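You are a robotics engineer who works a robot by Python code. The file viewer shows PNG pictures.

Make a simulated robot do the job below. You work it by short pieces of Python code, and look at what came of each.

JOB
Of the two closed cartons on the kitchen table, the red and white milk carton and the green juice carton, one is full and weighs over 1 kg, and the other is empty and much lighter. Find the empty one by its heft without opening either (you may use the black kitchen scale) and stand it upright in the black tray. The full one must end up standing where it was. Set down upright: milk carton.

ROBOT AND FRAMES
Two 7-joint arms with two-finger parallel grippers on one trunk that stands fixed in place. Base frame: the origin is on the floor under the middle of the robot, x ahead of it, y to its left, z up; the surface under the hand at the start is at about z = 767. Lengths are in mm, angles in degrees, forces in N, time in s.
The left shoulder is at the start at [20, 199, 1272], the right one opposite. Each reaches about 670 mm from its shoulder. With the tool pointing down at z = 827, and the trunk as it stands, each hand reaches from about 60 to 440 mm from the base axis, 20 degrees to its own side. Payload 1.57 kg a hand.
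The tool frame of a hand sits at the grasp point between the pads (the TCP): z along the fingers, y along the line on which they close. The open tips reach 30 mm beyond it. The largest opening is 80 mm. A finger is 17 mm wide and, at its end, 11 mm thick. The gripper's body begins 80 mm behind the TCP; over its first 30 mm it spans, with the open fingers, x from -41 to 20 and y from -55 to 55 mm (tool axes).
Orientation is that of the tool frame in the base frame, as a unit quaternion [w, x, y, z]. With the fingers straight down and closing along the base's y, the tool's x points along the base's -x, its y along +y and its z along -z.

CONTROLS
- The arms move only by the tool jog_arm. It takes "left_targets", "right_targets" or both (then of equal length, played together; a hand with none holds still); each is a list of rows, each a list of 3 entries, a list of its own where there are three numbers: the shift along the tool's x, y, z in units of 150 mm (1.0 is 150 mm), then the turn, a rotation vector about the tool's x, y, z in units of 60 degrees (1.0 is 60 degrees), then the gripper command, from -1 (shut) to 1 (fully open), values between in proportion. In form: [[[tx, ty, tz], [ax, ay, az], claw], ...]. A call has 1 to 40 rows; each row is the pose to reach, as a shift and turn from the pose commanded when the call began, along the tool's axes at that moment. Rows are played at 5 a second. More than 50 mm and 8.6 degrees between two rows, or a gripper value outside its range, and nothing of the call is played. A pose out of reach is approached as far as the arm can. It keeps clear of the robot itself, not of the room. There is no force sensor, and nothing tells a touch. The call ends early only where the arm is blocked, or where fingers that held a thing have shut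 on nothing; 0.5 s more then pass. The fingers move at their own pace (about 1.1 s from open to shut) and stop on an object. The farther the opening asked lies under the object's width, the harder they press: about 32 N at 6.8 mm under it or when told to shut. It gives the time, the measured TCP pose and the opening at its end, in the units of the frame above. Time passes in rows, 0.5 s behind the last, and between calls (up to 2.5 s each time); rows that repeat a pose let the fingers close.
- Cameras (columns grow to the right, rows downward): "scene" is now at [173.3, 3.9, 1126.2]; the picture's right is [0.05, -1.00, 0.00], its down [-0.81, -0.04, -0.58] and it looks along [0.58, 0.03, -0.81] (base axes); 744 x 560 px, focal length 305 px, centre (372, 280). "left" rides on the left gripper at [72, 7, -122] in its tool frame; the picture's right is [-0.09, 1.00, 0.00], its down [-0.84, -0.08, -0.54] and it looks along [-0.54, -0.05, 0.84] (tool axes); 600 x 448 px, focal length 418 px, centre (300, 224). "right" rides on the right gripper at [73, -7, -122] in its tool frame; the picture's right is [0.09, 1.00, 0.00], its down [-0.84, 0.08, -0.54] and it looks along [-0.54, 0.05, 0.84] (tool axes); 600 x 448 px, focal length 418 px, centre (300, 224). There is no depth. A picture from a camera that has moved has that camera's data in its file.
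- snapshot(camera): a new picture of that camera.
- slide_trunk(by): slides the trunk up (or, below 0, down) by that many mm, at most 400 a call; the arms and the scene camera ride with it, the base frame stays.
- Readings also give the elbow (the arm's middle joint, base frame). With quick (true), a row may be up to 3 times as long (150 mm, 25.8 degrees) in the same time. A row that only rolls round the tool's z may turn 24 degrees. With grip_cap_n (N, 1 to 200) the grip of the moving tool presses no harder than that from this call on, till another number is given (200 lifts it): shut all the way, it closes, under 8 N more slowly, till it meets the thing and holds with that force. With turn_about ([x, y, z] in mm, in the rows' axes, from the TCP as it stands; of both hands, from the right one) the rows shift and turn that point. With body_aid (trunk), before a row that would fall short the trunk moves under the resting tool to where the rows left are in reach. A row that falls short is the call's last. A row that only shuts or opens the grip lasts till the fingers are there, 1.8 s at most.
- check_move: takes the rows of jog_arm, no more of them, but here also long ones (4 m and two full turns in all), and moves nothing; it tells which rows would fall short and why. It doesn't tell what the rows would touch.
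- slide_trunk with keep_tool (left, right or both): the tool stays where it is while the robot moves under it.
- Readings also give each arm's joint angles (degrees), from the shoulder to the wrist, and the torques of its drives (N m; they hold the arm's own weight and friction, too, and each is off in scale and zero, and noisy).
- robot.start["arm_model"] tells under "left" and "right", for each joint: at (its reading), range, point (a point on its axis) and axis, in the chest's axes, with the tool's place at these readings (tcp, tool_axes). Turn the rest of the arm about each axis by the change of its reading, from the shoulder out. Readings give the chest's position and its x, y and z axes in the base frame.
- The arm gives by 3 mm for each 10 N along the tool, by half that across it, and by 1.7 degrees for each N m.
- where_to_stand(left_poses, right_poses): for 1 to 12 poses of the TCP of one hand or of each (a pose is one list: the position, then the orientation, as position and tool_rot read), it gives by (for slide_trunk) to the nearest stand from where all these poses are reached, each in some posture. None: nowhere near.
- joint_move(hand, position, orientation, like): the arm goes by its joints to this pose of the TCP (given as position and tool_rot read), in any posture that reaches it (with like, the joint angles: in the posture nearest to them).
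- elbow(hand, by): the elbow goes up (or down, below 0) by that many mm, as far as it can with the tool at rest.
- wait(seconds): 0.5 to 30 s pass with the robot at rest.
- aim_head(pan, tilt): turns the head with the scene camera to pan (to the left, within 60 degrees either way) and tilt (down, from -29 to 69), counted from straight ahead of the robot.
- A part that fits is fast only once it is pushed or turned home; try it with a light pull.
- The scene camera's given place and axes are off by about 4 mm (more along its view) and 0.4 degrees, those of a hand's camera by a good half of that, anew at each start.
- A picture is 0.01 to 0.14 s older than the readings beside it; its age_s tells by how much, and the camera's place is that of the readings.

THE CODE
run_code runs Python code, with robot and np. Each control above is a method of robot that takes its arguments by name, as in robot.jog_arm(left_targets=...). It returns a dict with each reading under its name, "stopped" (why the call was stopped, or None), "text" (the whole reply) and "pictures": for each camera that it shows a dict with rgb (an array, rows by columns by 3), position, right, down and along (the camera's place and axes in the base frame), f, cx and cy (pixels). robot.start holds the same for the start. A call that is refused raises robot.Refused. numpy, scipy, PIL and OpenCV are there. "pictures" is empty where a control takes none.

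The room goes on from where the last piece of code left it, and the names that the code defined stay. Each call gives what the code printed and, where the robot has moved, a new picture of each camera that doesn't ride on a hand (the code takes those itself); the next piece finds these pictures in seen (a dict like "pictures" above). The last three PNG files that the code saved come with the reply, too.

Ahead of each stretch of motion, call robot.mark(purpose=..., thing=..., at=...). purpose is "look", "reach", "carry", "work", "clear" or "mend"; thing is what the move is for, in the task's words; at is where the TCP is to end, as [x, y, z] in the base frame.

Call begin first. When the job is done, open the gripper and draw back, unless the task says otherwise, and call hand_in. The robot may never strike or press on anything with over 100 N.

Request:
begin()

```text
The code runs in /workdir/runs/start0.
t: 0.0
left_position: [313.8, 153.4, 1125.6]
left_tool_rot: [-0.001, 0.0, 1.0, 0.0]
left_gripper_width: 79.8
left_joint angles: [77.5, 38.6, -58.8, 111.0, 88.9, -115.2, 69.5]
left_joint torques: [8.08, 0.21, 3.85, -0.11, 0.02, 0.02, 0.02]
left_elbow: [218.9, 332.1, 1243.2]
right_position: [377.1, -140.7, 1096.5]
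right_tool_rot: [-0.001, 0.001, 1.0, 0.0]
right_gripper_width: 79.8
right_joint angles: [84.9, 32.3, -74.4, 89.6, -94.5, 102.8, -123.7]
right_joint torques: [6.72, 0.26, 2.88, 0.5, -0.1, 0.01, 0.0]
right_elbow: [235.3, -302.0, 1259.2]
trunk travel left (down, up): [-647.0, 593.0]
chest position: [-1.1, -0.4, 1272.0]
chest axes: [[1.0, 0.0, 0.0], [0.0, 1.0, 0.0], [0.0, 0.0, 1.0]]
head pan, tilt: [3.1, 54.3]
at 0 s; pictures: scene
```

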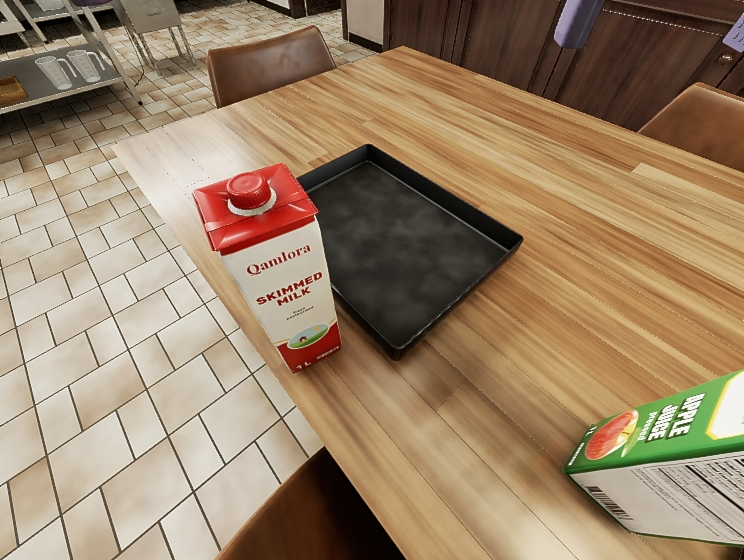

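```python
from PIL import Image
import json
print(robot.start.keys())
print(robot.start['arm_model'])
for c in ['left','right','scene']:
    r=robot.snapshot(camera=c)
    p=r['pictures'][c]
    print({k:v for k,v in p.items() if k!='rgb'})
    im=Image.fromarray(p['rgb']); im=im.resize((im.width*2,im.height*2),Image.LANCZOS); im.save(c+'0.png')
    globals()['p0_'+c]=p
print(r['text'])
```

```text
dict_keys(['stopped', 'text', 't', 'left_position', 'left_tool_rot', 'left_gripper_width', 'left_joint angles', 'left_joint torques', 'left_elbow', 'right_position', 'right_tool_rot', 'right_gripper_width', 'right_joint angles', 'right_joint torques', 'right_elbow', 'trunk travel left (down, up)', 'chest position', 'chest axes', 'head pan, tilt', 'pictures', 'arm_model'])
{'left': {'at': [77.55, 38.62, -58.8, 110.99, 88.92, -115.17, 69.48], 'range': [[-66.0, 170.0], [-23.0, 147.0], [-147.0, 147.0], [2.0, 144.0], [-164.0, 164.0], [-115.0, 115.0], [-172.0, 172.0]], 'point': [[20.0, 137.8, 0.0], [20.0, 198.9, 0.0], [74.7, 243.7, -12.1], [219.1, 330.7, -30.1], [266.1, 279.8, -0.5], [313.8, 152.6, 63.4], [313.8, 152.6, 8.4]], 'axis': [[0.0, -1.0, 0.0], [0.2156, 0.0, 0.9765], [-0.7629, -0.6241, 0.1685], [0.1313, -0.4048, -0.9049], [-0.3177, 0.8475, -0.4252], [-0.9364, -0.3509, 0.0002], [0.0002, 0.0, 1.0]], 'slides': [False, False, False, False, False, False, False], 'tcp': [313.8, 152.6, -146.6], 'tool_axes': [[-1.0, -0.0003, 0.0002], [-0.0003, 1.0, 0.0], [-0.0002, 0.0, -1.0]]}, 'right': {'at': [84.88, 32.26, -74.4, 89.59, -94.52, 102.78, -123.72], 'range': [[-66.0, 170.0], [-23.0, 147.0], [-147.0, 147.0], [2.0, 144.0], [-164.0, 164.0], [-115.0, 115.0], [-172.0, 172.0]], 'point': [[20.0, -137.8, 0.0], [20.0, -198.9, 0.0], [80.4, -237.2, -5.4], [235.5, -305.3, -12.3], [295.8, -262.2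, 1.4], [377.2, -140.5, 34.6], [377.2, -140.4, -20.4]], 'axis': [[0.0, -1.0, 0.0], [-0.0893, 0.0, -0.996], [0.8422, -0.5338, -0.0755], [-0.057, -0.2274, 0.9721], [0.5421, 0.8106, 0.2214], [-0.8313, 0.5559, 0.0002], [0.0, 0.0003, -1.0]], 'slides': [False, False, False, False, False, False, False], 'tcp': [377.2, -140.4, -175.4], 'tool_axes': [[-1.0, 0.0009, 0.0], [0.0009, 1.0, 0.0003], [0.0, 0.0003, -1.0]]}}
{'position': array([ 241.7,  159.4, 1249. ]), 'right': array([9.250e-02, 9.957e-01, 8.000e-04]), 'down': array([ 0.8375, -0.0782,  0.5408]), 'along': array([ 0.5385, -0.0493, -0.8411]), 'f': 417.7, 'cx': 300.0, 'cy': 224.0, 'age_s': 0.022}
{'position': array([ 303.4, -147.4, 1216.9]), 'right': array([-9.150e-02,  9.958e-01,  7.000e-04]), 'down': array([0.8368, 0.0766, 0.5422]), 'along': array([ 0.5398,  0.0501, -0.8403]), 'f': 417.7, 'cx': 300.0, 'cy': 224.0, 'age_s': 0.036}
{'position': array([ 173.3,    3.9, 1126.2]), 'right': array([ 0.0533, -0.9986,  0.    ]), 'down': array([-0.8108, -0.0432, -0.5837]), 'along': array([ 0.5829,  0.0311, -0.8119]), 'f': 305.1, 'cx': 372.0, 'cy': 280.0, 'age_s': 0.044}
taken
at 0 s; pictures: left0.png, right0.png, scene0.png
```

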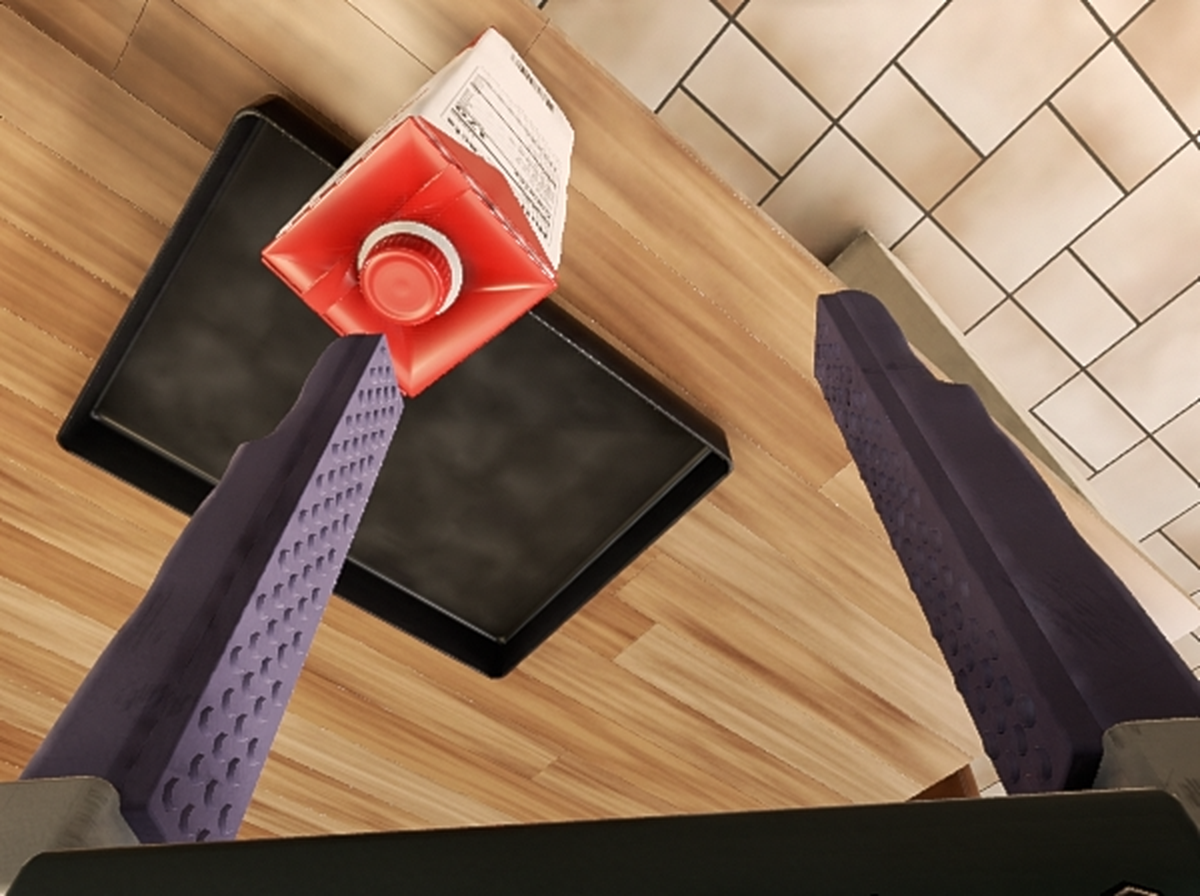

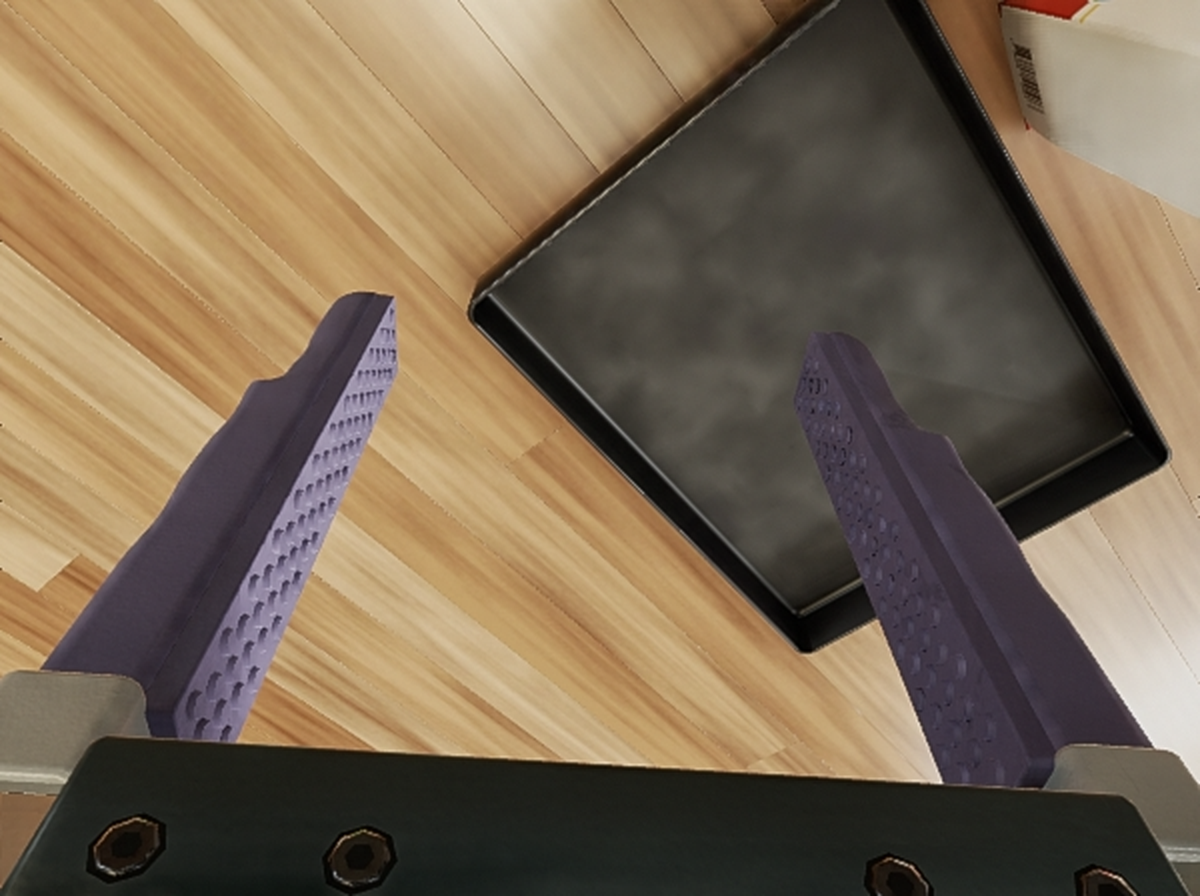

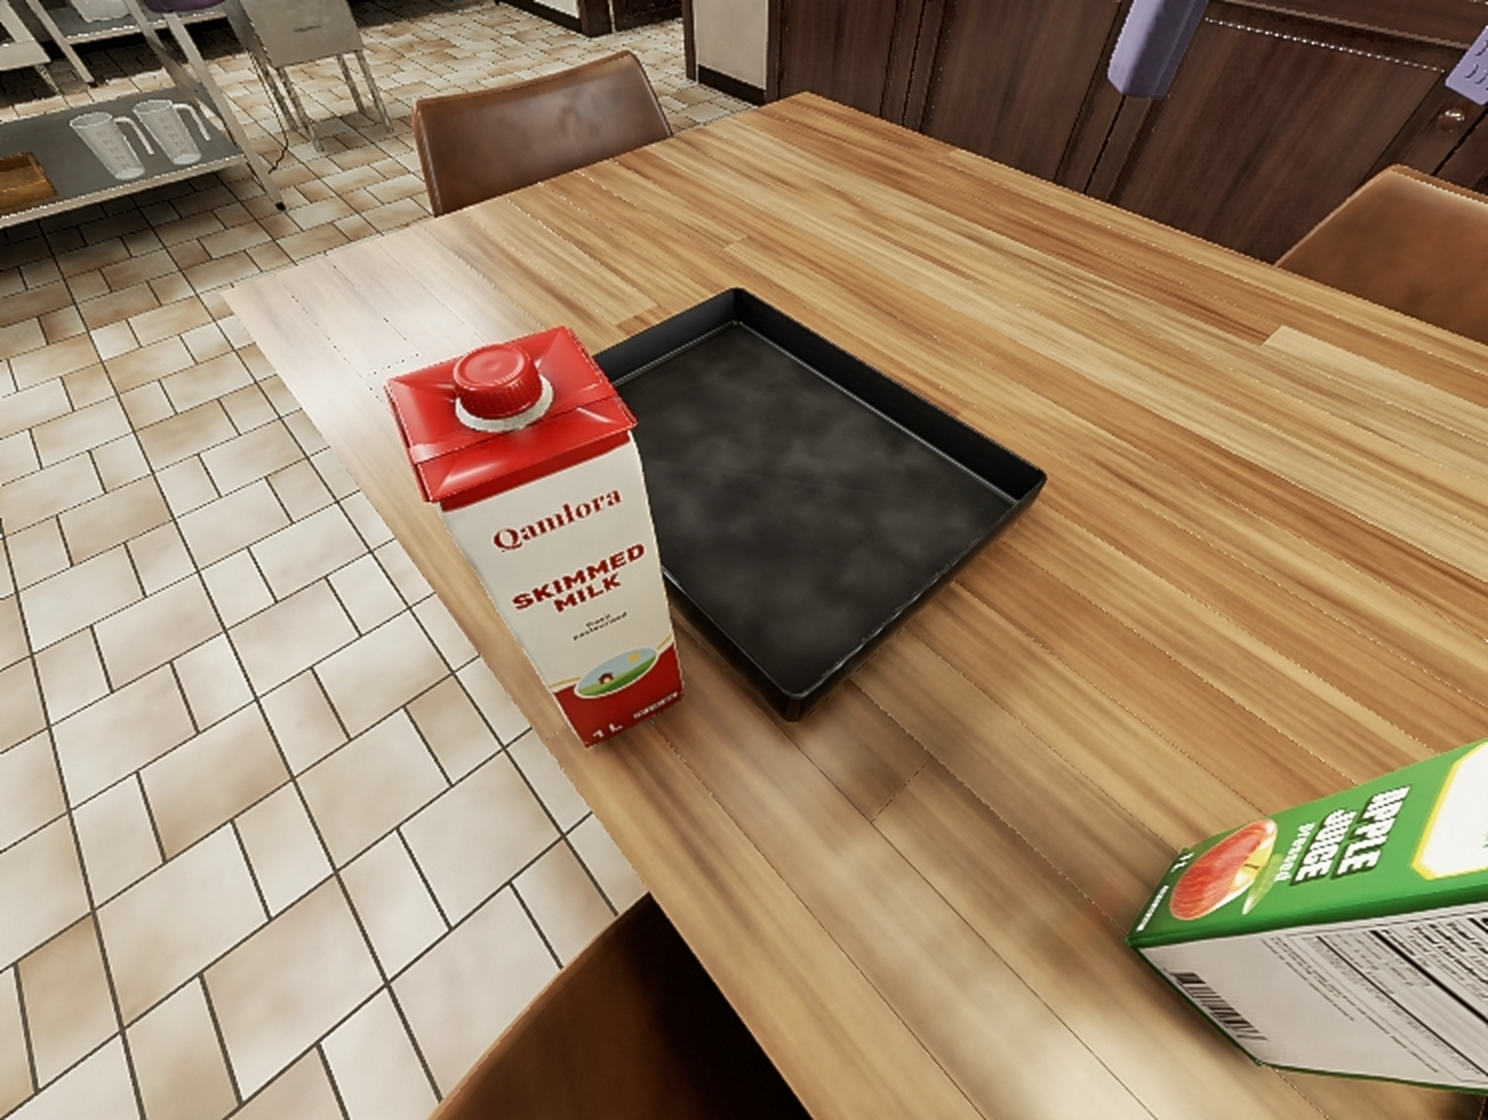

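```python
robot.mark(purpose="look", thing="green juice carton and kitchen scale", at=robot.start['right_position'])
r=robot.aim_head(pan=-55,tilt=55)
print(r['text'])
p1=robot.snapshot(camera='scene')['pictures']['scene']
def save(p,name,s=2):
    im=Image.fromarray(p['rgb']); im=im.resize((im.width*s,im.height*s),Image.LANCZOS); im.save(name)
save(p1,'scene1.png')
print({k:v for k,v in p1.items() if k!='rgb'})
```

```text
t: 1.7
left_position: [313.8, 153.4, 1125.6]
left_tool_rot: [-0.001, 0.0, 1.0, 0.0]
left_gripper_width: 79.8
left_joint angles: [77.5, 38.6, -58.8, 111.0, 88.9, -115.2, 69.5]
left_joint torques: [8.29, 0.3, 3.72, 0.02, 0.0, 0.0, 0.0]
left_elbow: [218.9, 332.1, 1243.2]
right_position: [377.1, -140.7, 1096.5]
right_tool_rot: [-0.001, 0.001, 1.0, 0.0]
right_gripper_width: 79.8
right_joint angles: [84.9, 32.3, -74.4, 89.6, -94.5, 102.8, -123.7]
right_joint torques: [6.68, 0.3, 2.9, 0.61, -0.1, 0.02, 0.01]
right_elbow: [235.3, -302.0, 1259.2]
trunk travel left (down, up): [-647.0, 593.0]
chest position: [-1.1, -0.4, 1272.0]
chest axes: [[1.0, 0.0, 0.0], [0.0, 1.0, 0.0], [0.0, 0.0, 1.0]]
head pan, tilt: [-55.1, 55.1]
{'position': array([ 141.5,  -59.6, 1125.2]), 'right': array([-0.8198, -0.5726,  0.    ]), 'down': array([-0.4695,  0.6722, -0.5725]), 'along': array([ 0.3278, -0.4694, -0.8199]), 'f': 305.1, 'cx': 372.0, 'cy': 280.0, 'age_s': 0.029}
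at 2 s; pictures: scene, scene1.png
```

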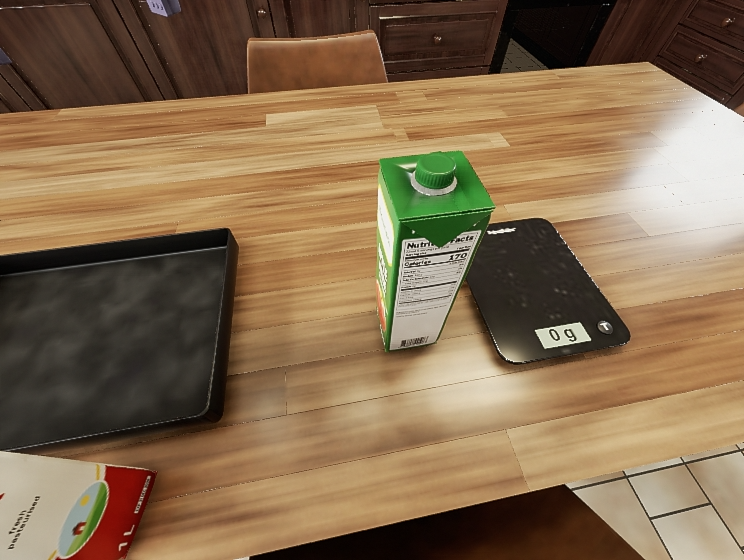

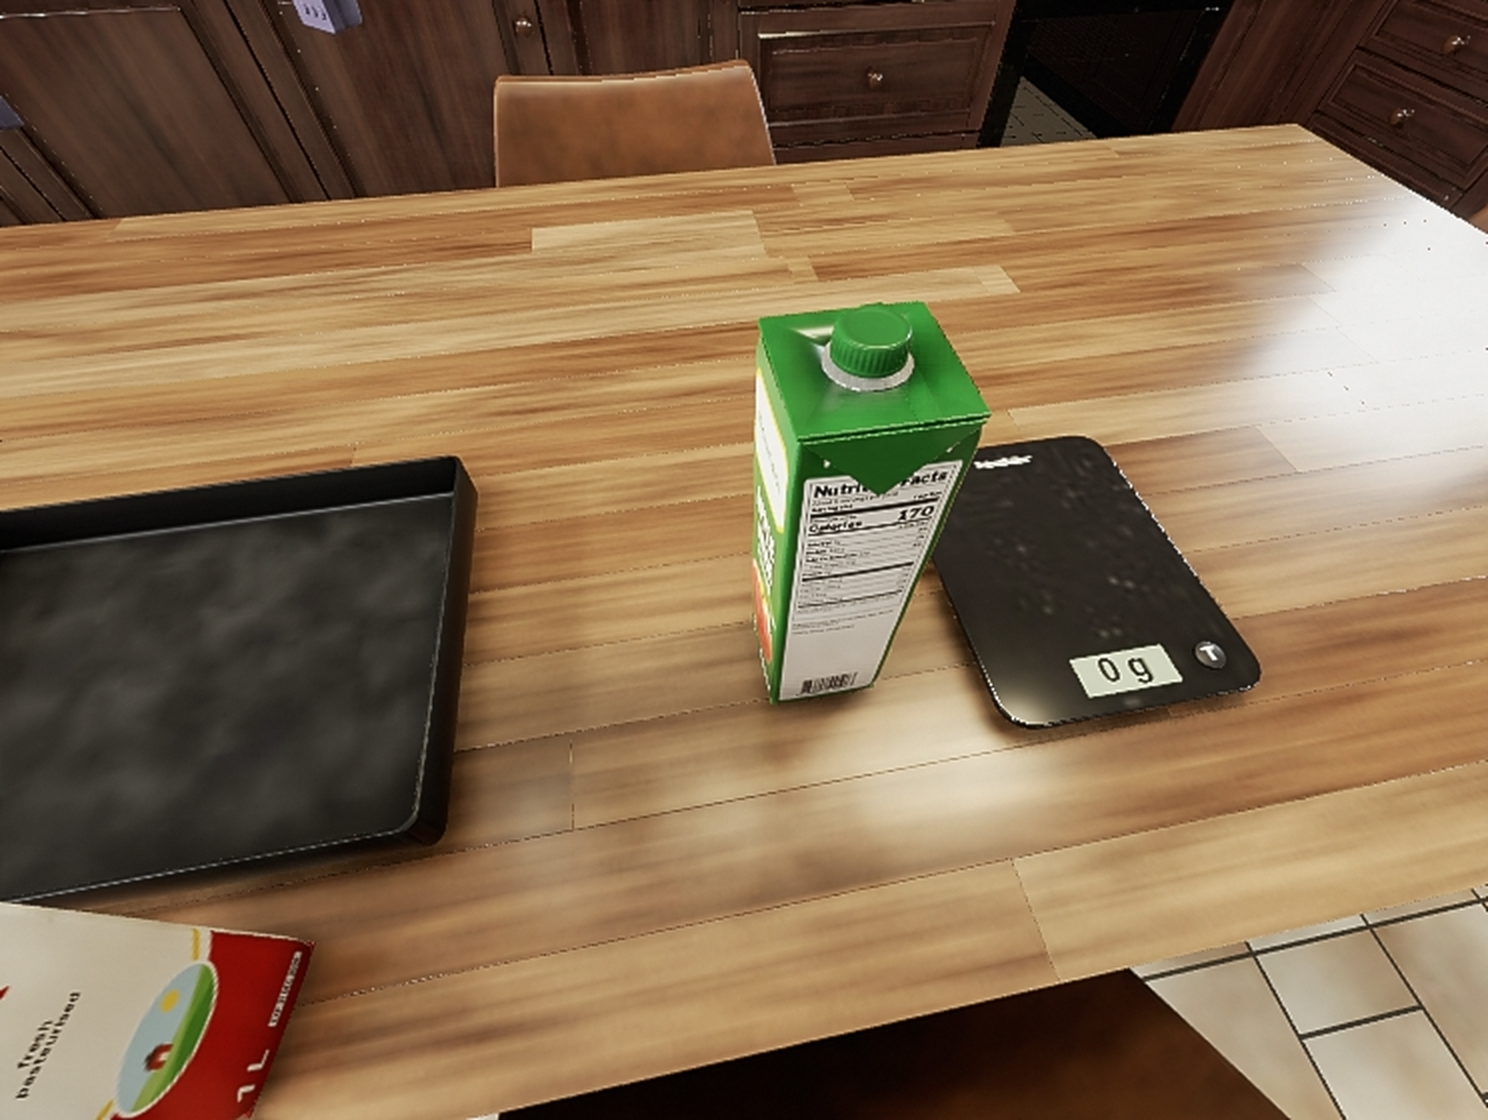

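```python
def ray(p,u,v):
    d=p['along']+p['right']*(u-p['cx'])/p['f']+p['down']*(v-p['cy'])/p['f']
    return np.array(p['position']),d/np.linalg.norm(d)
def onz(p,u,v,z):
    o,d=ray(p,u,v); return o+d*(z-o[2])/d[2]
def tri(obs):
    A=np.zeros((3,3));b=np.zeros(3);rs=[]
    for p,u,v in obs:
        o,d=ray(p,u,v);M=np.eye(3)-np.outer(d,d);A+=M;b+=M@o;rs.append((o,M))
    x=np.linalg.solve(A,b);return x,[round(np.linalg.norm(M@(x-o)),1) for o,M in rs]
def proj(p,X):
    d=np.array(X)-p['position'];z=d@p['along'];return np.array([p['cx']+p['f']*(d@p['right'])/z,p['cy']+p['f']*(d@p['down'])/z])
def crop(p,box,name,s=6):
    im=Image.fromarray(p['rgb']).crop(box); im=im.resize((im.width*s,im.height*s),Image.BICUBIC); im.save(name)
np.set_printoptions(precision=1,suppress=True)
S=p0_scene;L=p0_left;R=p0_right
for n,a,b in [('front-left',(428,502),(412,117)),('front-right',(636,424),(262,256)),('back-right',(568,326),(408,399)),('back-left',(386,381),(557,285)),('cap',(492,366),(400,287))]:
    print(n,tri([(S,a[0]/2,a[1]/2),(L,b[0]/2,b[1]/2)]))
print('bottom FL',tri([(S,587/2,746/2),(L,491/2,27/2)]),onz(S,587/2,746/2,767),onz(L,491/2,27/2,767))
print('bottom FR',tri([(S,684/2,697/2),(R,1002/2,4/2),(p1,314/2,943/2)]),onz(S,684/2,697/2,767))
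print('bottom BL',onz(L,574/2,130/2,767),'BR',onz(R,1027/2,128/2,767))
print('tray')
print(tri([(S,738/2,288/2),(L,497/2,679/2),(R,806/2,653/2)]))
print(tri([(S,1047/2,476/2),(L,57/2,440/2),(R,469/2,314/2),(p1,459/2,456/2)]))
print(tri([(L,733/2,465/2),(R,1171/2,460/2)]))
print(tri([(S,793/2,698/2),(L,243/2,110/2),(p1,411/2,824/2)]))
crop(S,(180,150,360,390),'c1.png',5);crop(L,(120,0,300,210),'c2.png',5)
```

```text
front-left (array([286. , 101.1, 992.6]), [np.float64(1.0), np.float64(1.0)])
front-right (array([322.3,  45.6, 993.1]), [np.float64(1.5), np.float64(1.5)])
back-right (array([378.1,  80.3, 991. ]), [np.float64(2.2), np.float64(2.2)])
back-left (array([341.7, 136.8, 990.6]), [np.float64(1.2), np.float64(1.2)])
cap (array([ 331.4,   90.7, 1006.7]), [np.float64(1.5), np.float64(1.5)])
bottom FL (array([285.9, 100.3, 779.4]), [np.float64(0.2), np.float64(0.2)]) [290.2 103.6 767. ] [286.9  98.9 767. ]
bottom FR (array([324.3,  48. , 768.7]), [np.float64(1.6), np.float64(1.3), np.float64(1.7)]) [324.   49.5 767. ]
bottom BL [341.5 136.1 767. ] BR [377.5  80.1 767. ]
tray
(array([726.2,  37. , 804.4]), [np.float64(2.5), np.float64(2.7), np.float64(1.1)])
(array([ 486.2, -198.1,  810.2]), [np.float64(3.2), np.float64(2.8), np.float64(1.6), np.float64(0.5)])
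(array([547.6, 217.2, 802.8]), [np.float64(0.6), np.float64(0.6)])
(array([306.1, -19. , 818. ]), [np.float64(3.7), np.float64(1.8), np.float64(2.1)])
at 2 s; pictures: c1.png, c2.png
```

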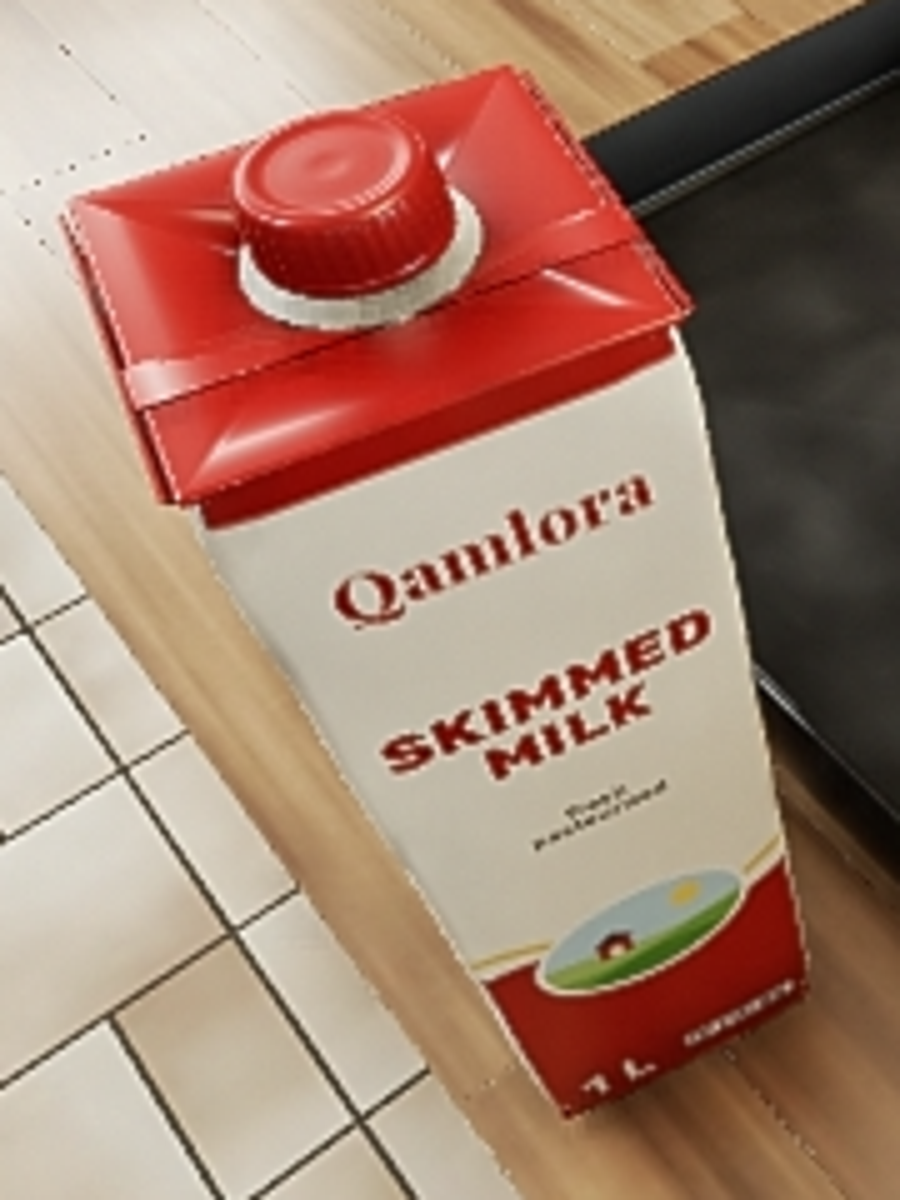

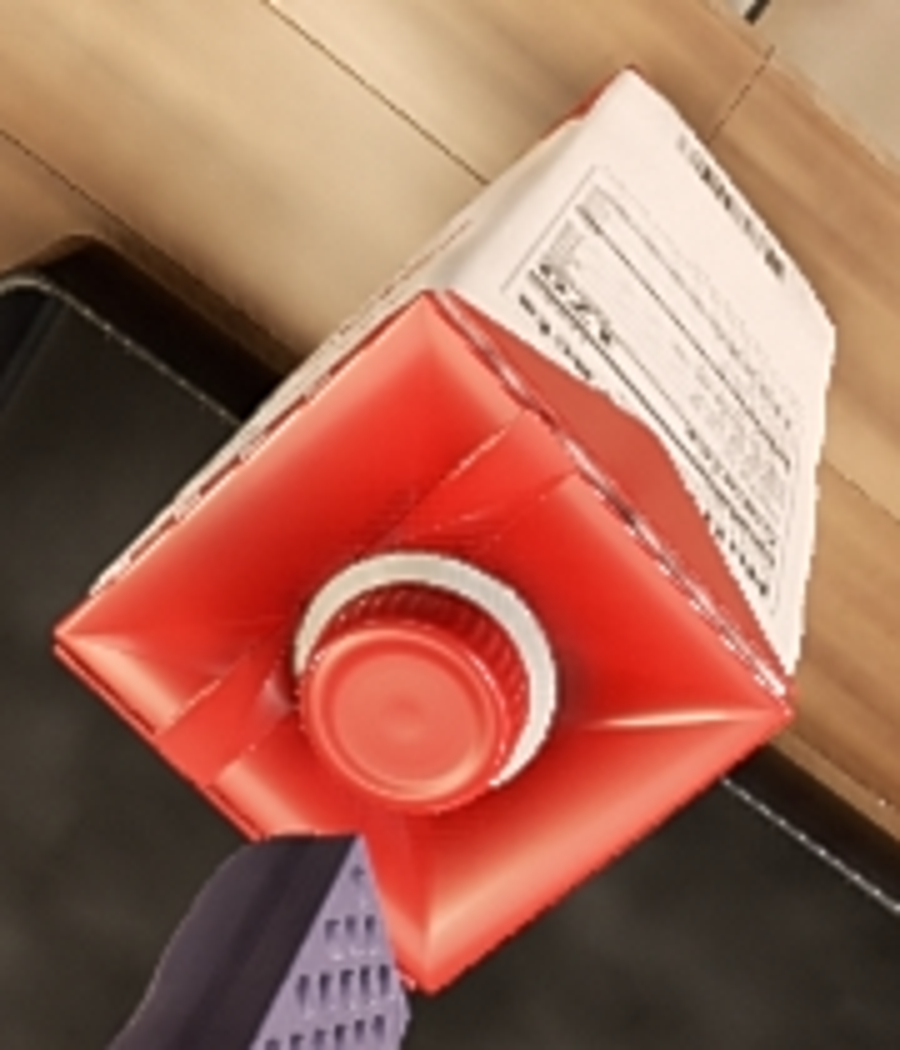

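```python
from scipy.spatial.transform import Rotation as Rot, Slerp
def q2R(q): return Rot.from_quat([q[1],q[2],q[3],q[0]])
def R2q(Rr):
    q=Rr.as_quat(); return [q[3],q[0],q[1],q[2]]
Rdown=Rot.from_matrix(np.diag([-1.,1,-1]))
def ori(yaw,tilt): return Rot.from_euler('z',yaw,degrees=True)*Rot.from_euler('y',-tilt,degrees=True)*Rdown
def rows(p0,R0,poses):
    out=[]
    for p,Rr,g in poses:
        out.append([[float(x) for x in R0.inv().apply(np.array(p)-p0)/150],[float(x) for x in (R0.inv()*Rr).as_rotvec(degrees=True)/60],float(g)])
    return out
def seg(pa,Ra,pb,Rb,n,g,ease=True):
    sl=Slerp([0,1],Rot.concatenate([Ra,Rb]));out=[]
    for i in range(1,n+1):
        s=i/n
        if ease: s=0.5*s+0.5*(3*s*s-2*s**3)
        out.append((np.array(pa)*(1-s)+np.array(pb)*s,sl(s),g))
    return out
cp=np.array(robot.start['left_position']);cR=q2R(robot.start['left_tool_rot'])
Rg=ori(-57.5,35);G=np.array([332,91,960.]);zt=Rg.apply([0,0,1]);print(Rg.as_matrix().round(3).tolist())
PRE=G-100*zt
Rp=ori(-45.5,35);P=np.array([500,20,963.])
c=robot.check_move(left_targets=rows(cp,cR,[(PRE,Rg,1),(G,Rg,1),(G+[0,0,70],Rg,1),(P+[0,0,67],Rp,1),(P,Rp,1),(P-110*Rp.apply([0,0,1]),Rp,1)]))
print(c['text'])
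print(robot.where_to_stand(left_poses=[list(map(float,list(x)+R2q(y))) for x,y in [(PRE,Rg),(G,Rg),(P,Rp)]])['text'])
# juice carton
for u,v in [(772,703),(872,687)]: print(onz(p1,u/2,v/2,767))
```

```text
[[-0.44, 0.843, 0.308], [0.691, 0.537, -0.484], [-0.574, 0.0, -0.819]]
every row is in reach
by: 0.0
[ 209.1 -186.6  767. ]
[ 163.7 -231.1  767. ]
at 2 s; pictures: scene
```

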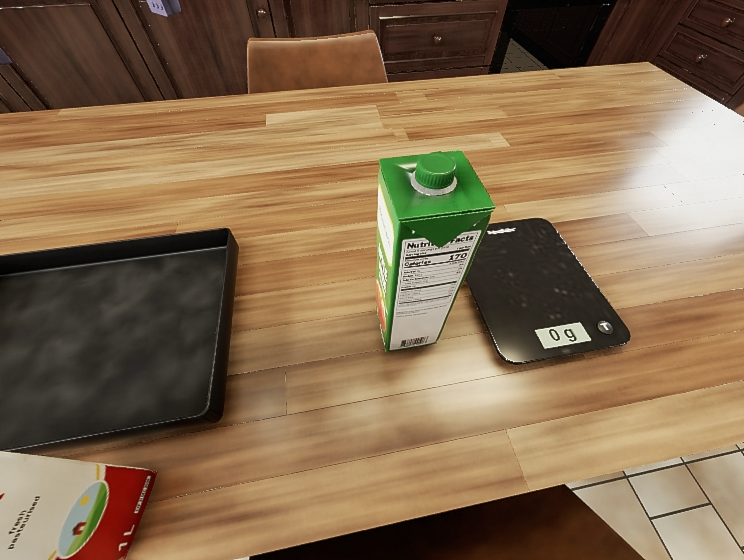

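```python
robot.mark(purpose="reach", thing="milk carton", at=[float(x) for x in G])
robot.aim_head(pan=12,tilt=45)
r=robot.jog_arm(left_targets=rows(cp,cR,seg(cp,cR,PRE,Rg,11,1)))
print(r['text']); cp,cR=PRE,Rg
L1=robot.snapshot(camera='left')['pictures']['left'];save(L1,'left1.png')
S2=robot.snapshot(camera='scene')['pictures']['scene'];save(S2,'scene2.png')
for X in [[286,101.1,992.6],[322.3,45.6,993.1],[378.1,80.3,991],[341.7,136.8,990.6],[331.4,90.7,1006.7]]: print(2*proj(L1,X),2*proj(S2,X))
```

```text
t: 6.0
left_position: [302.1, 140.2, 1041.7]
left_tool_rot: [0.265, 0.458, 0.836, -0.144]
left_gripper_width: 79.8
left_joint angles: [53.1, 72.1, -65.8, 134.3, 72.7, -54.3, 3.1]
left_joint torques: [5.11, 2.7, 4.06, 0.88, -0.12, 0.57, 0.09]
left_elbow: [102.3, 420.6, 1222.0]
right_position: [377.0, -140.7, 1096.5]
right_tool_rot: [-0.001, 0.001, 1.0, 0.0]
right_gripper_width: 79.8
right_joint angles: [85.0, 32.3, -74.4, 89.6, -94.4, 102.9, -123.7]
right_joint torques: [6.63, 0.18, 2.85, 0.58, -0.14, 0.03, 0.01]
right_elbow: [237.3, -304.3, 1255.9]
left joints allow a turn about the tool's z of: [170.0, -170.0]
trunk travel left (down, up): [-647.0, 593.0]
chest position: [0.6, 0.2, 1270.3]
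chest axes: [[1.0, 0.0, -0.0001], [0.0, 1.0, 0.0001], [0.0001, -0.0001, 1.0]]
head pan, tilt: [11.9, 44.9]
[444.3 263.9] [548.3 617.1]
[502.4 395.7] [748.  560.8]
[726.8 372.1] [692.6 457.9]
[746.3 228.9] [524.9 495.6]
[606.4 377.4] [624.2 495. ]
at 6 s; pictures: scene, left1.png, scene2.png
```

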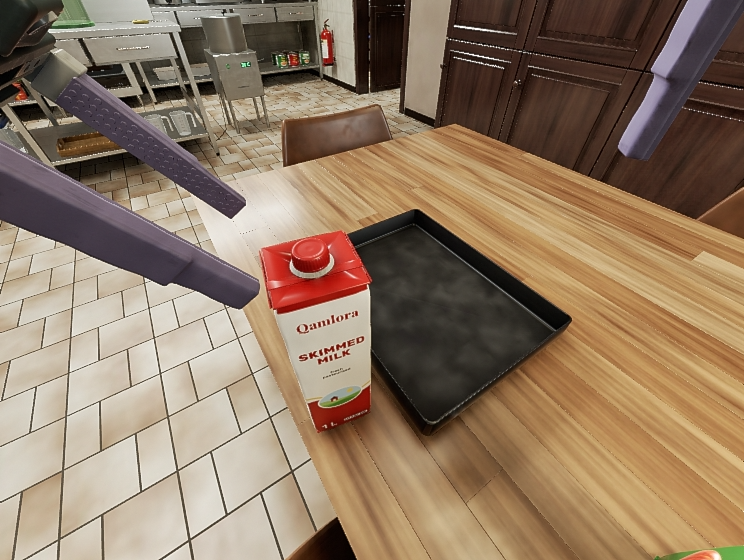

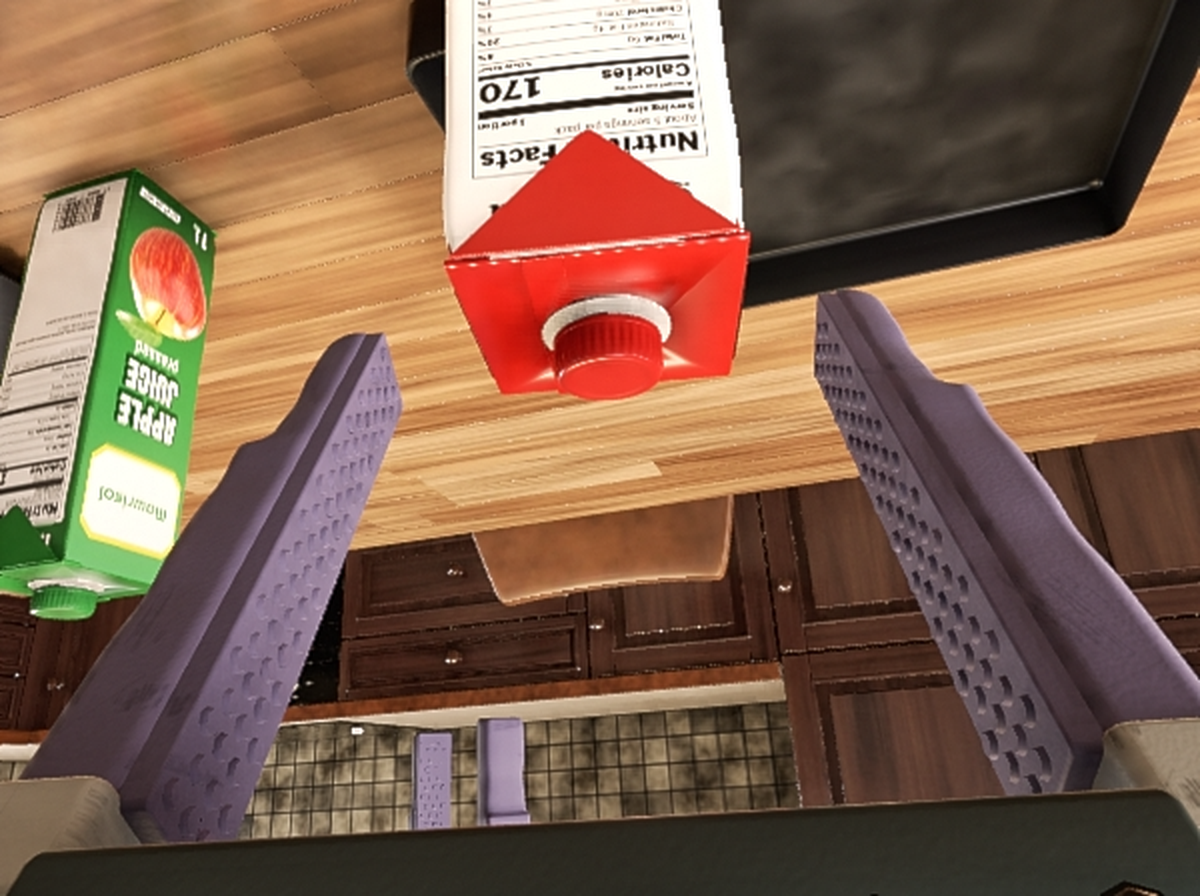

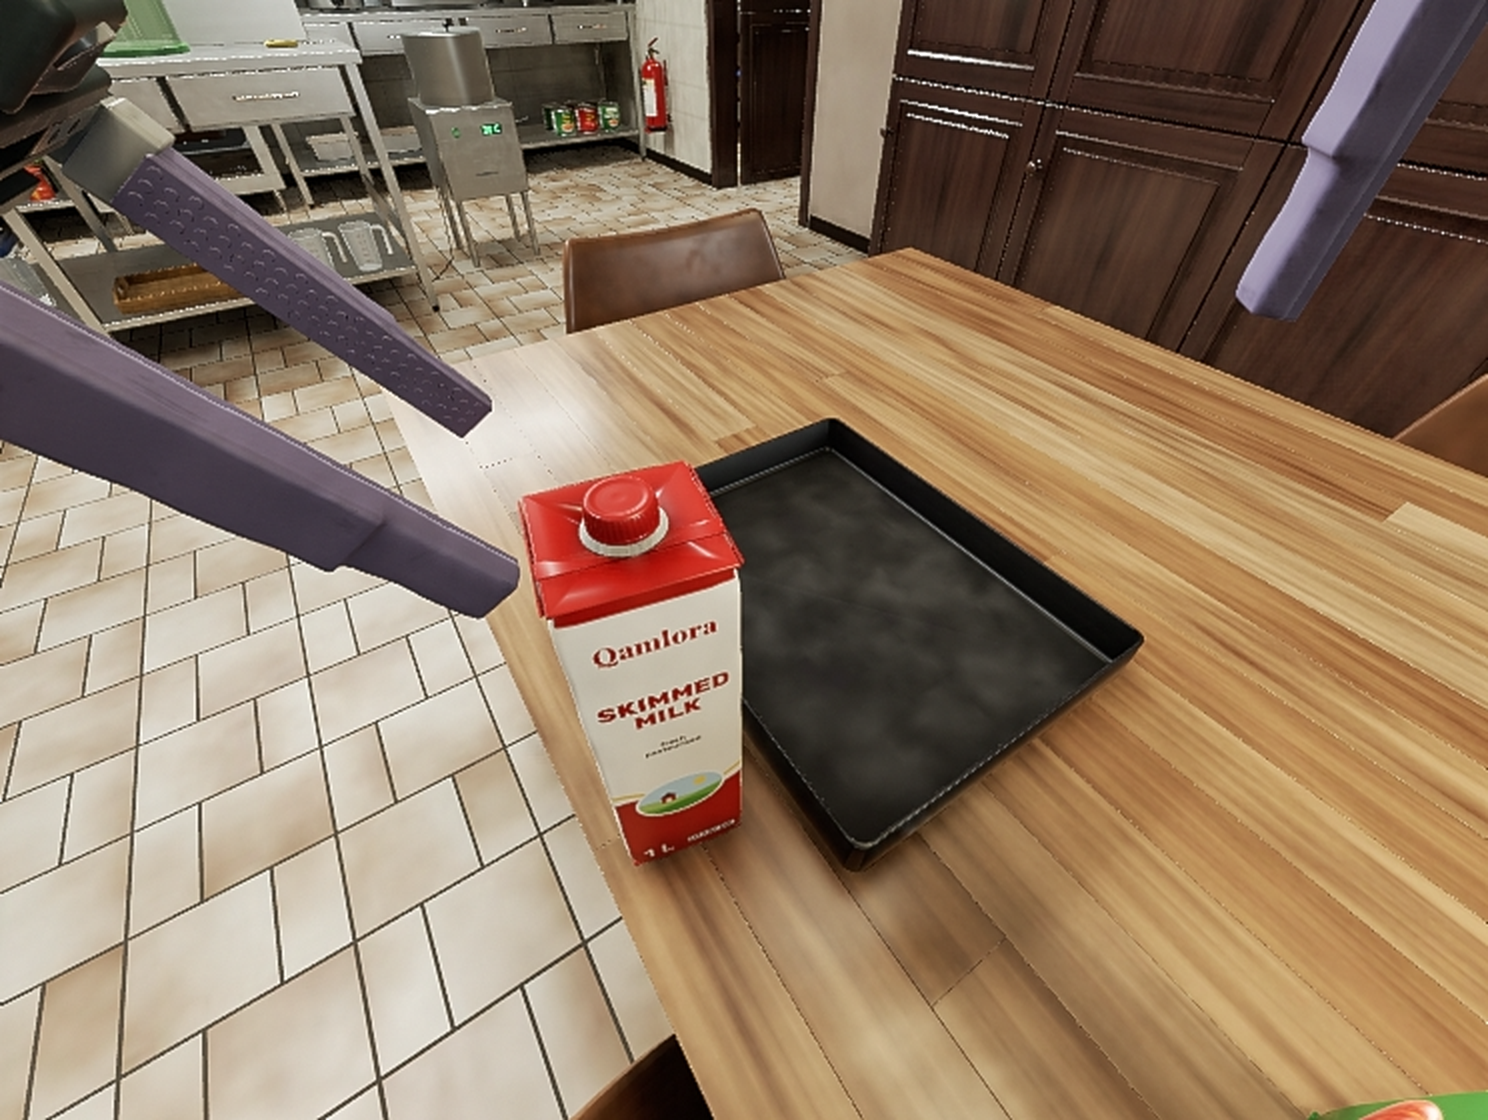

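```python
mp=np.array(r['left_position']);mR=q2R(r['left_tool_rot'])
ey=Rg.apply([0,1,0]);ef=np.array([np.cos(np.radians(-57.5)),np.sin(np.radians(-57.5)),0])
def onplane(p,u,v,X,n):
    o,d=ray(p,u,v);return o+d*((X-o)@n)/(d@n)
for u,v in [(445,265),(749,232),(443,222),(742,200),(445,100),(732,100),(447,3),(719,3)]:
    X=onplane(L1,u/2,v/2,G-31*ef,ef);print((u,v),X,round((X-G)@ey,1),mR.inv().apply(X-mp))
for u,v in [(385,335),(402,402),(818,297),(815,368)]:
    X=onplane(L1,u/2,v/2,mp+mR.apply([0,0,30]),mR.apply([0,0,1]));print('tip',mR.inv().apply(X-mp))
print('pose err',Rg.inv().apply(mp-PRE),(Rg.inv()*mR).as_rotvec(degrees=True))
def fk(q,hand='left'):
    m=robot.start['arm_model'][hand];Rr=Rot.identity();t=np.zeros(3);ax=[];pt=[]
    for i in range(7):
        a=Rr.apply(m['axis'][i]);p=Rr.apply(m['point'][i])+t;ax.append(a);pt.append(p)
        D=Rot.from_rotvec(a*np.radians(q[i]-m['at'][i]));Rr=D*Rr;t=D.apply(t-p)+p
    return Rr.apply(m['tcp'])+t,ax,pt
def tau_kg(q,hand='left'):
    x,ax,pt=fk(q,hand);return np.array([np.cross(a,(x-p)/1000)[2]*9.81 for a,p in zip(ax,pt)])
print(fk(r['left_joint angles'])[0]+r['chest position'],tau_kg(r['left_joint angles']).round(2).tolist())
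def torq(n=8): 
    out=[]
    for i in range(n):
        s=robot.snapshot(camera='left')
        if 'left_joint torques' in s: out.append(s['left_joint torques'])
    return out
print(torq(2))
```

```text
(445, 265) [286.8  99.  991.3] -33.8 [  7.3 -35.2  56.4]
(749, 232) [343.8 135.3 989.7] 33.7 [ 8.2 32.3 57.9]
(443, 222) [286.3  98.6 979.6] -34.4 [ 14.  -35.8  66. ]
(742, 200) [343.3 135.  981. ] 33.2 [13.2 31.8 65. ]
(445, 100) [286.2  98.6 943.5] -34.5 [ 34.8 -36.   95.5]
(732, 100) [344.2 135.5 952.1] 34.2 [29.8 32.8 88.6]
(447, 3) [286.2  98.6 910.8] -34.5 [ 53.6 -36.  122.2]
(719, 3) [344.5 135.7 920.6] 34.6 [ 47.9  33.1 114.5]
tip [  3.4 -43.8  30. ]
tip [-11.9 -43.8  30. ]
tip [ 3.8 41.5 30. ]
tip [-11.7  41.7  30. ]
pose err [0.3 1.2 0.1] [-0.2 -0.1 -0. ]
[ 301.8  139.1 1040.5] [2.76, -0.35, 2.77, 0.89, -0.05, 1.19, 0.0]
[]
at 6 s; pictures: none, as the robot has not moved
```

```python
G2=G-0.6*ey
ra=robot.jog_arm(left_targets=rows(cp,cR,seg(cp,cR,G2,Rg,7,1)+[(G2,Rg,1),(G2,Rg,-1)]),grip_cap_n=16)
print(ra['text']); cp,cR=G2,Rg
L2=robot.snapshot(camera='left')['pictures']['left'];save(L2,'left2.png')
S3=robot.snapshot(camera='scene')['pictures']['scene']
print(tau_kg(ra['left_joint angles']).round(2).tolist())
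```

```text
t: 8.8
left_position: [330.9, 89.0, 959.9]
left_tool_rot: [0.266, 0.46, 0.834, -0.145]
left_gripper_width: 67.7
left_joint angles: [45.7, 53.1, -72.2, 117.7, 55.5, -50.2, 5.4]
left_joint torques: [5.74, 1.93, 3.83, 2.21, 0.09, 0.56, 0.12]
left_elbow: [143.0, 376.3, 1164.3]
right_position: [377.2, -140.7, 1096.6]
right_tool_rot: [-0.001, 0.001, 1.0, 0.0]
right_gripper_width: 79.8
right_joint angles: [85.0, 32.3, -74.4, 89.6, -94.5, 102.9, -123.7]
right_joint torques: [6.56, 0.07, 2.94, 0.51, -0.11, 0.04, 0.0]
right_elbow: [237.3, -304.3, 1255.9]
left joints allow a turn about the tool's z of: [220.0, -220.0]
trunk travel left (down, up): [-647.0, 593.0]
chest position: [0.7, 0.2, 1270.3]
chest axes: [[1.0, 0.0, 0.0002], [0.0, 1.0, 0.0], [-0.0002, 0.0, 1.0]]
head pan, tilt: [11.9, 44.9]
[3.05, -0.74, 2.9, 1.71, -0.09, 1.18, 0.0]
at 9 s; pictures: scene, left2.png
```

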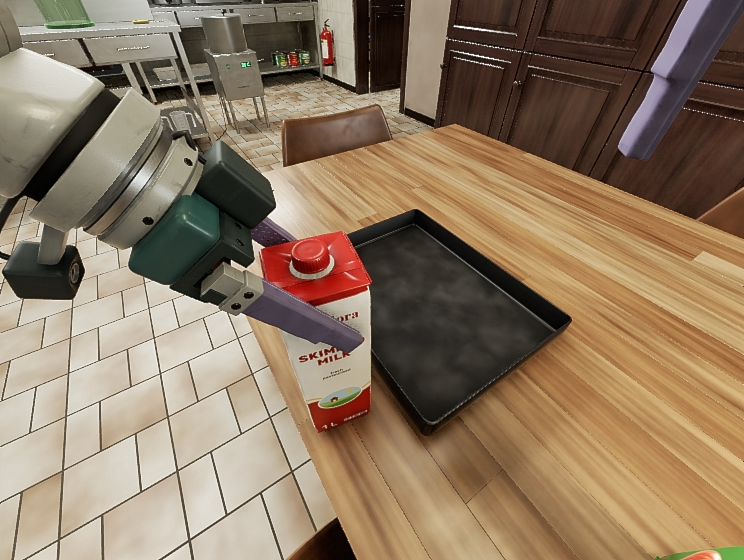

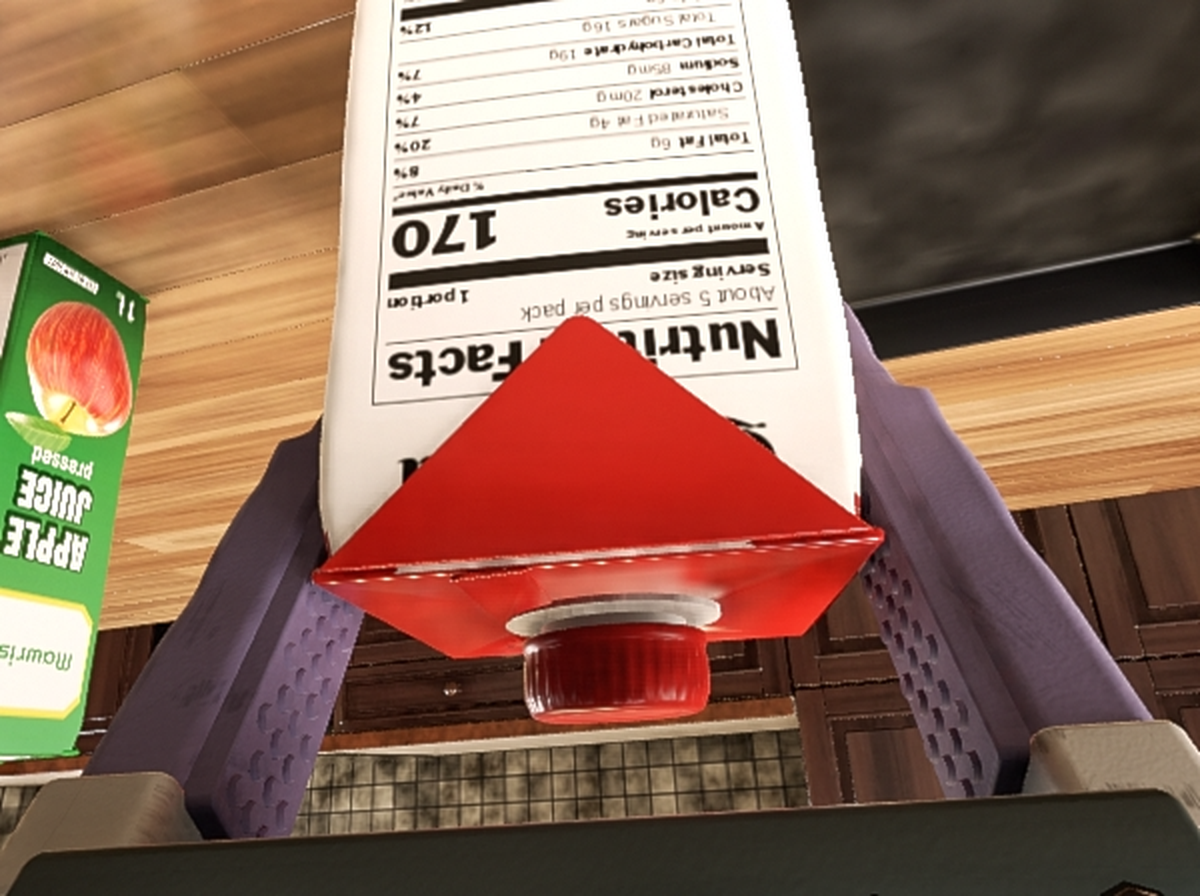

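```python
H=G2+[0,0,25]
robot.mark(purpose="work", thing="milk carton (lift it to feel its heft)", at=[float(x) for x in H])
rb=robot.jog_arm(left_targets=rows(cp,cR,seg(cp,cR,H,Rg,4,-1)))
print(rb['text']); cp=H
L3=robot.snapshot(camera='left')['pictures']['left'];save(L3,'left3.png')
k=tau_kg(rb['left_joint angles']);d=np.array(rb['left_joint torques'])-ra['left_joint torques']
print('per kg',k.round(2).tolist(),'change',d.round(2).tolist(),'kg',round(k@d/(k@k),3))
```

```text
t: 10.3
left_position: [331.9, 90.0, 984.5]
left_tool_rot: [0.266, 0.46, 0.835, -0.144]
left_gripper_width: 67.7
left_joint angles: [48.6, 54.2, -70.4, 121.3, 58.4, -54.1, 6.9]
left_joint torques: [6.34, 2.11, 4.3, 1.57, -0.2, 0.53, 0.06]
left_elbow: [146.1, 375.8, 1170.3]
right_position: [377.0, -140.7, 1096.5]
right_tool_rot: [-0.001, 0.001, 1.0, 0.0]
right_gripper_width: 79.8
right_joint angles: [85.0, 32.3, -74.4, 89.6, -94.5, 102.9, -123.7]
right_joint torques: [6.67, -0.1, 2.79, 0.43, -0.13, 0.03, -0.01]
right_elbow: [237.3, -304.3, 1255.9]
left joints allow a turn about the tool's z of: [210.0, -220.0]
trunk travel left (down, up): [-647.0, 593.0]
chest position: [0.6, 0.2, 1270.3]
chest axes: [[1.0, 0.0, -0.0001], [0.0, 1.0, 0.0], [0.0001, 0.0, 1.0]]
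head pan, tilt: [11.9, 44.9]
per kg [3.05, -0.71, 2.94, 1.54, -0.12, 1.18, 0.0] change [0.6, 0.18, 0.47, -0.64, -0.29, -0.03, -0.06] kg 0.094
at 10 s; pictures: scene, left3.png
```

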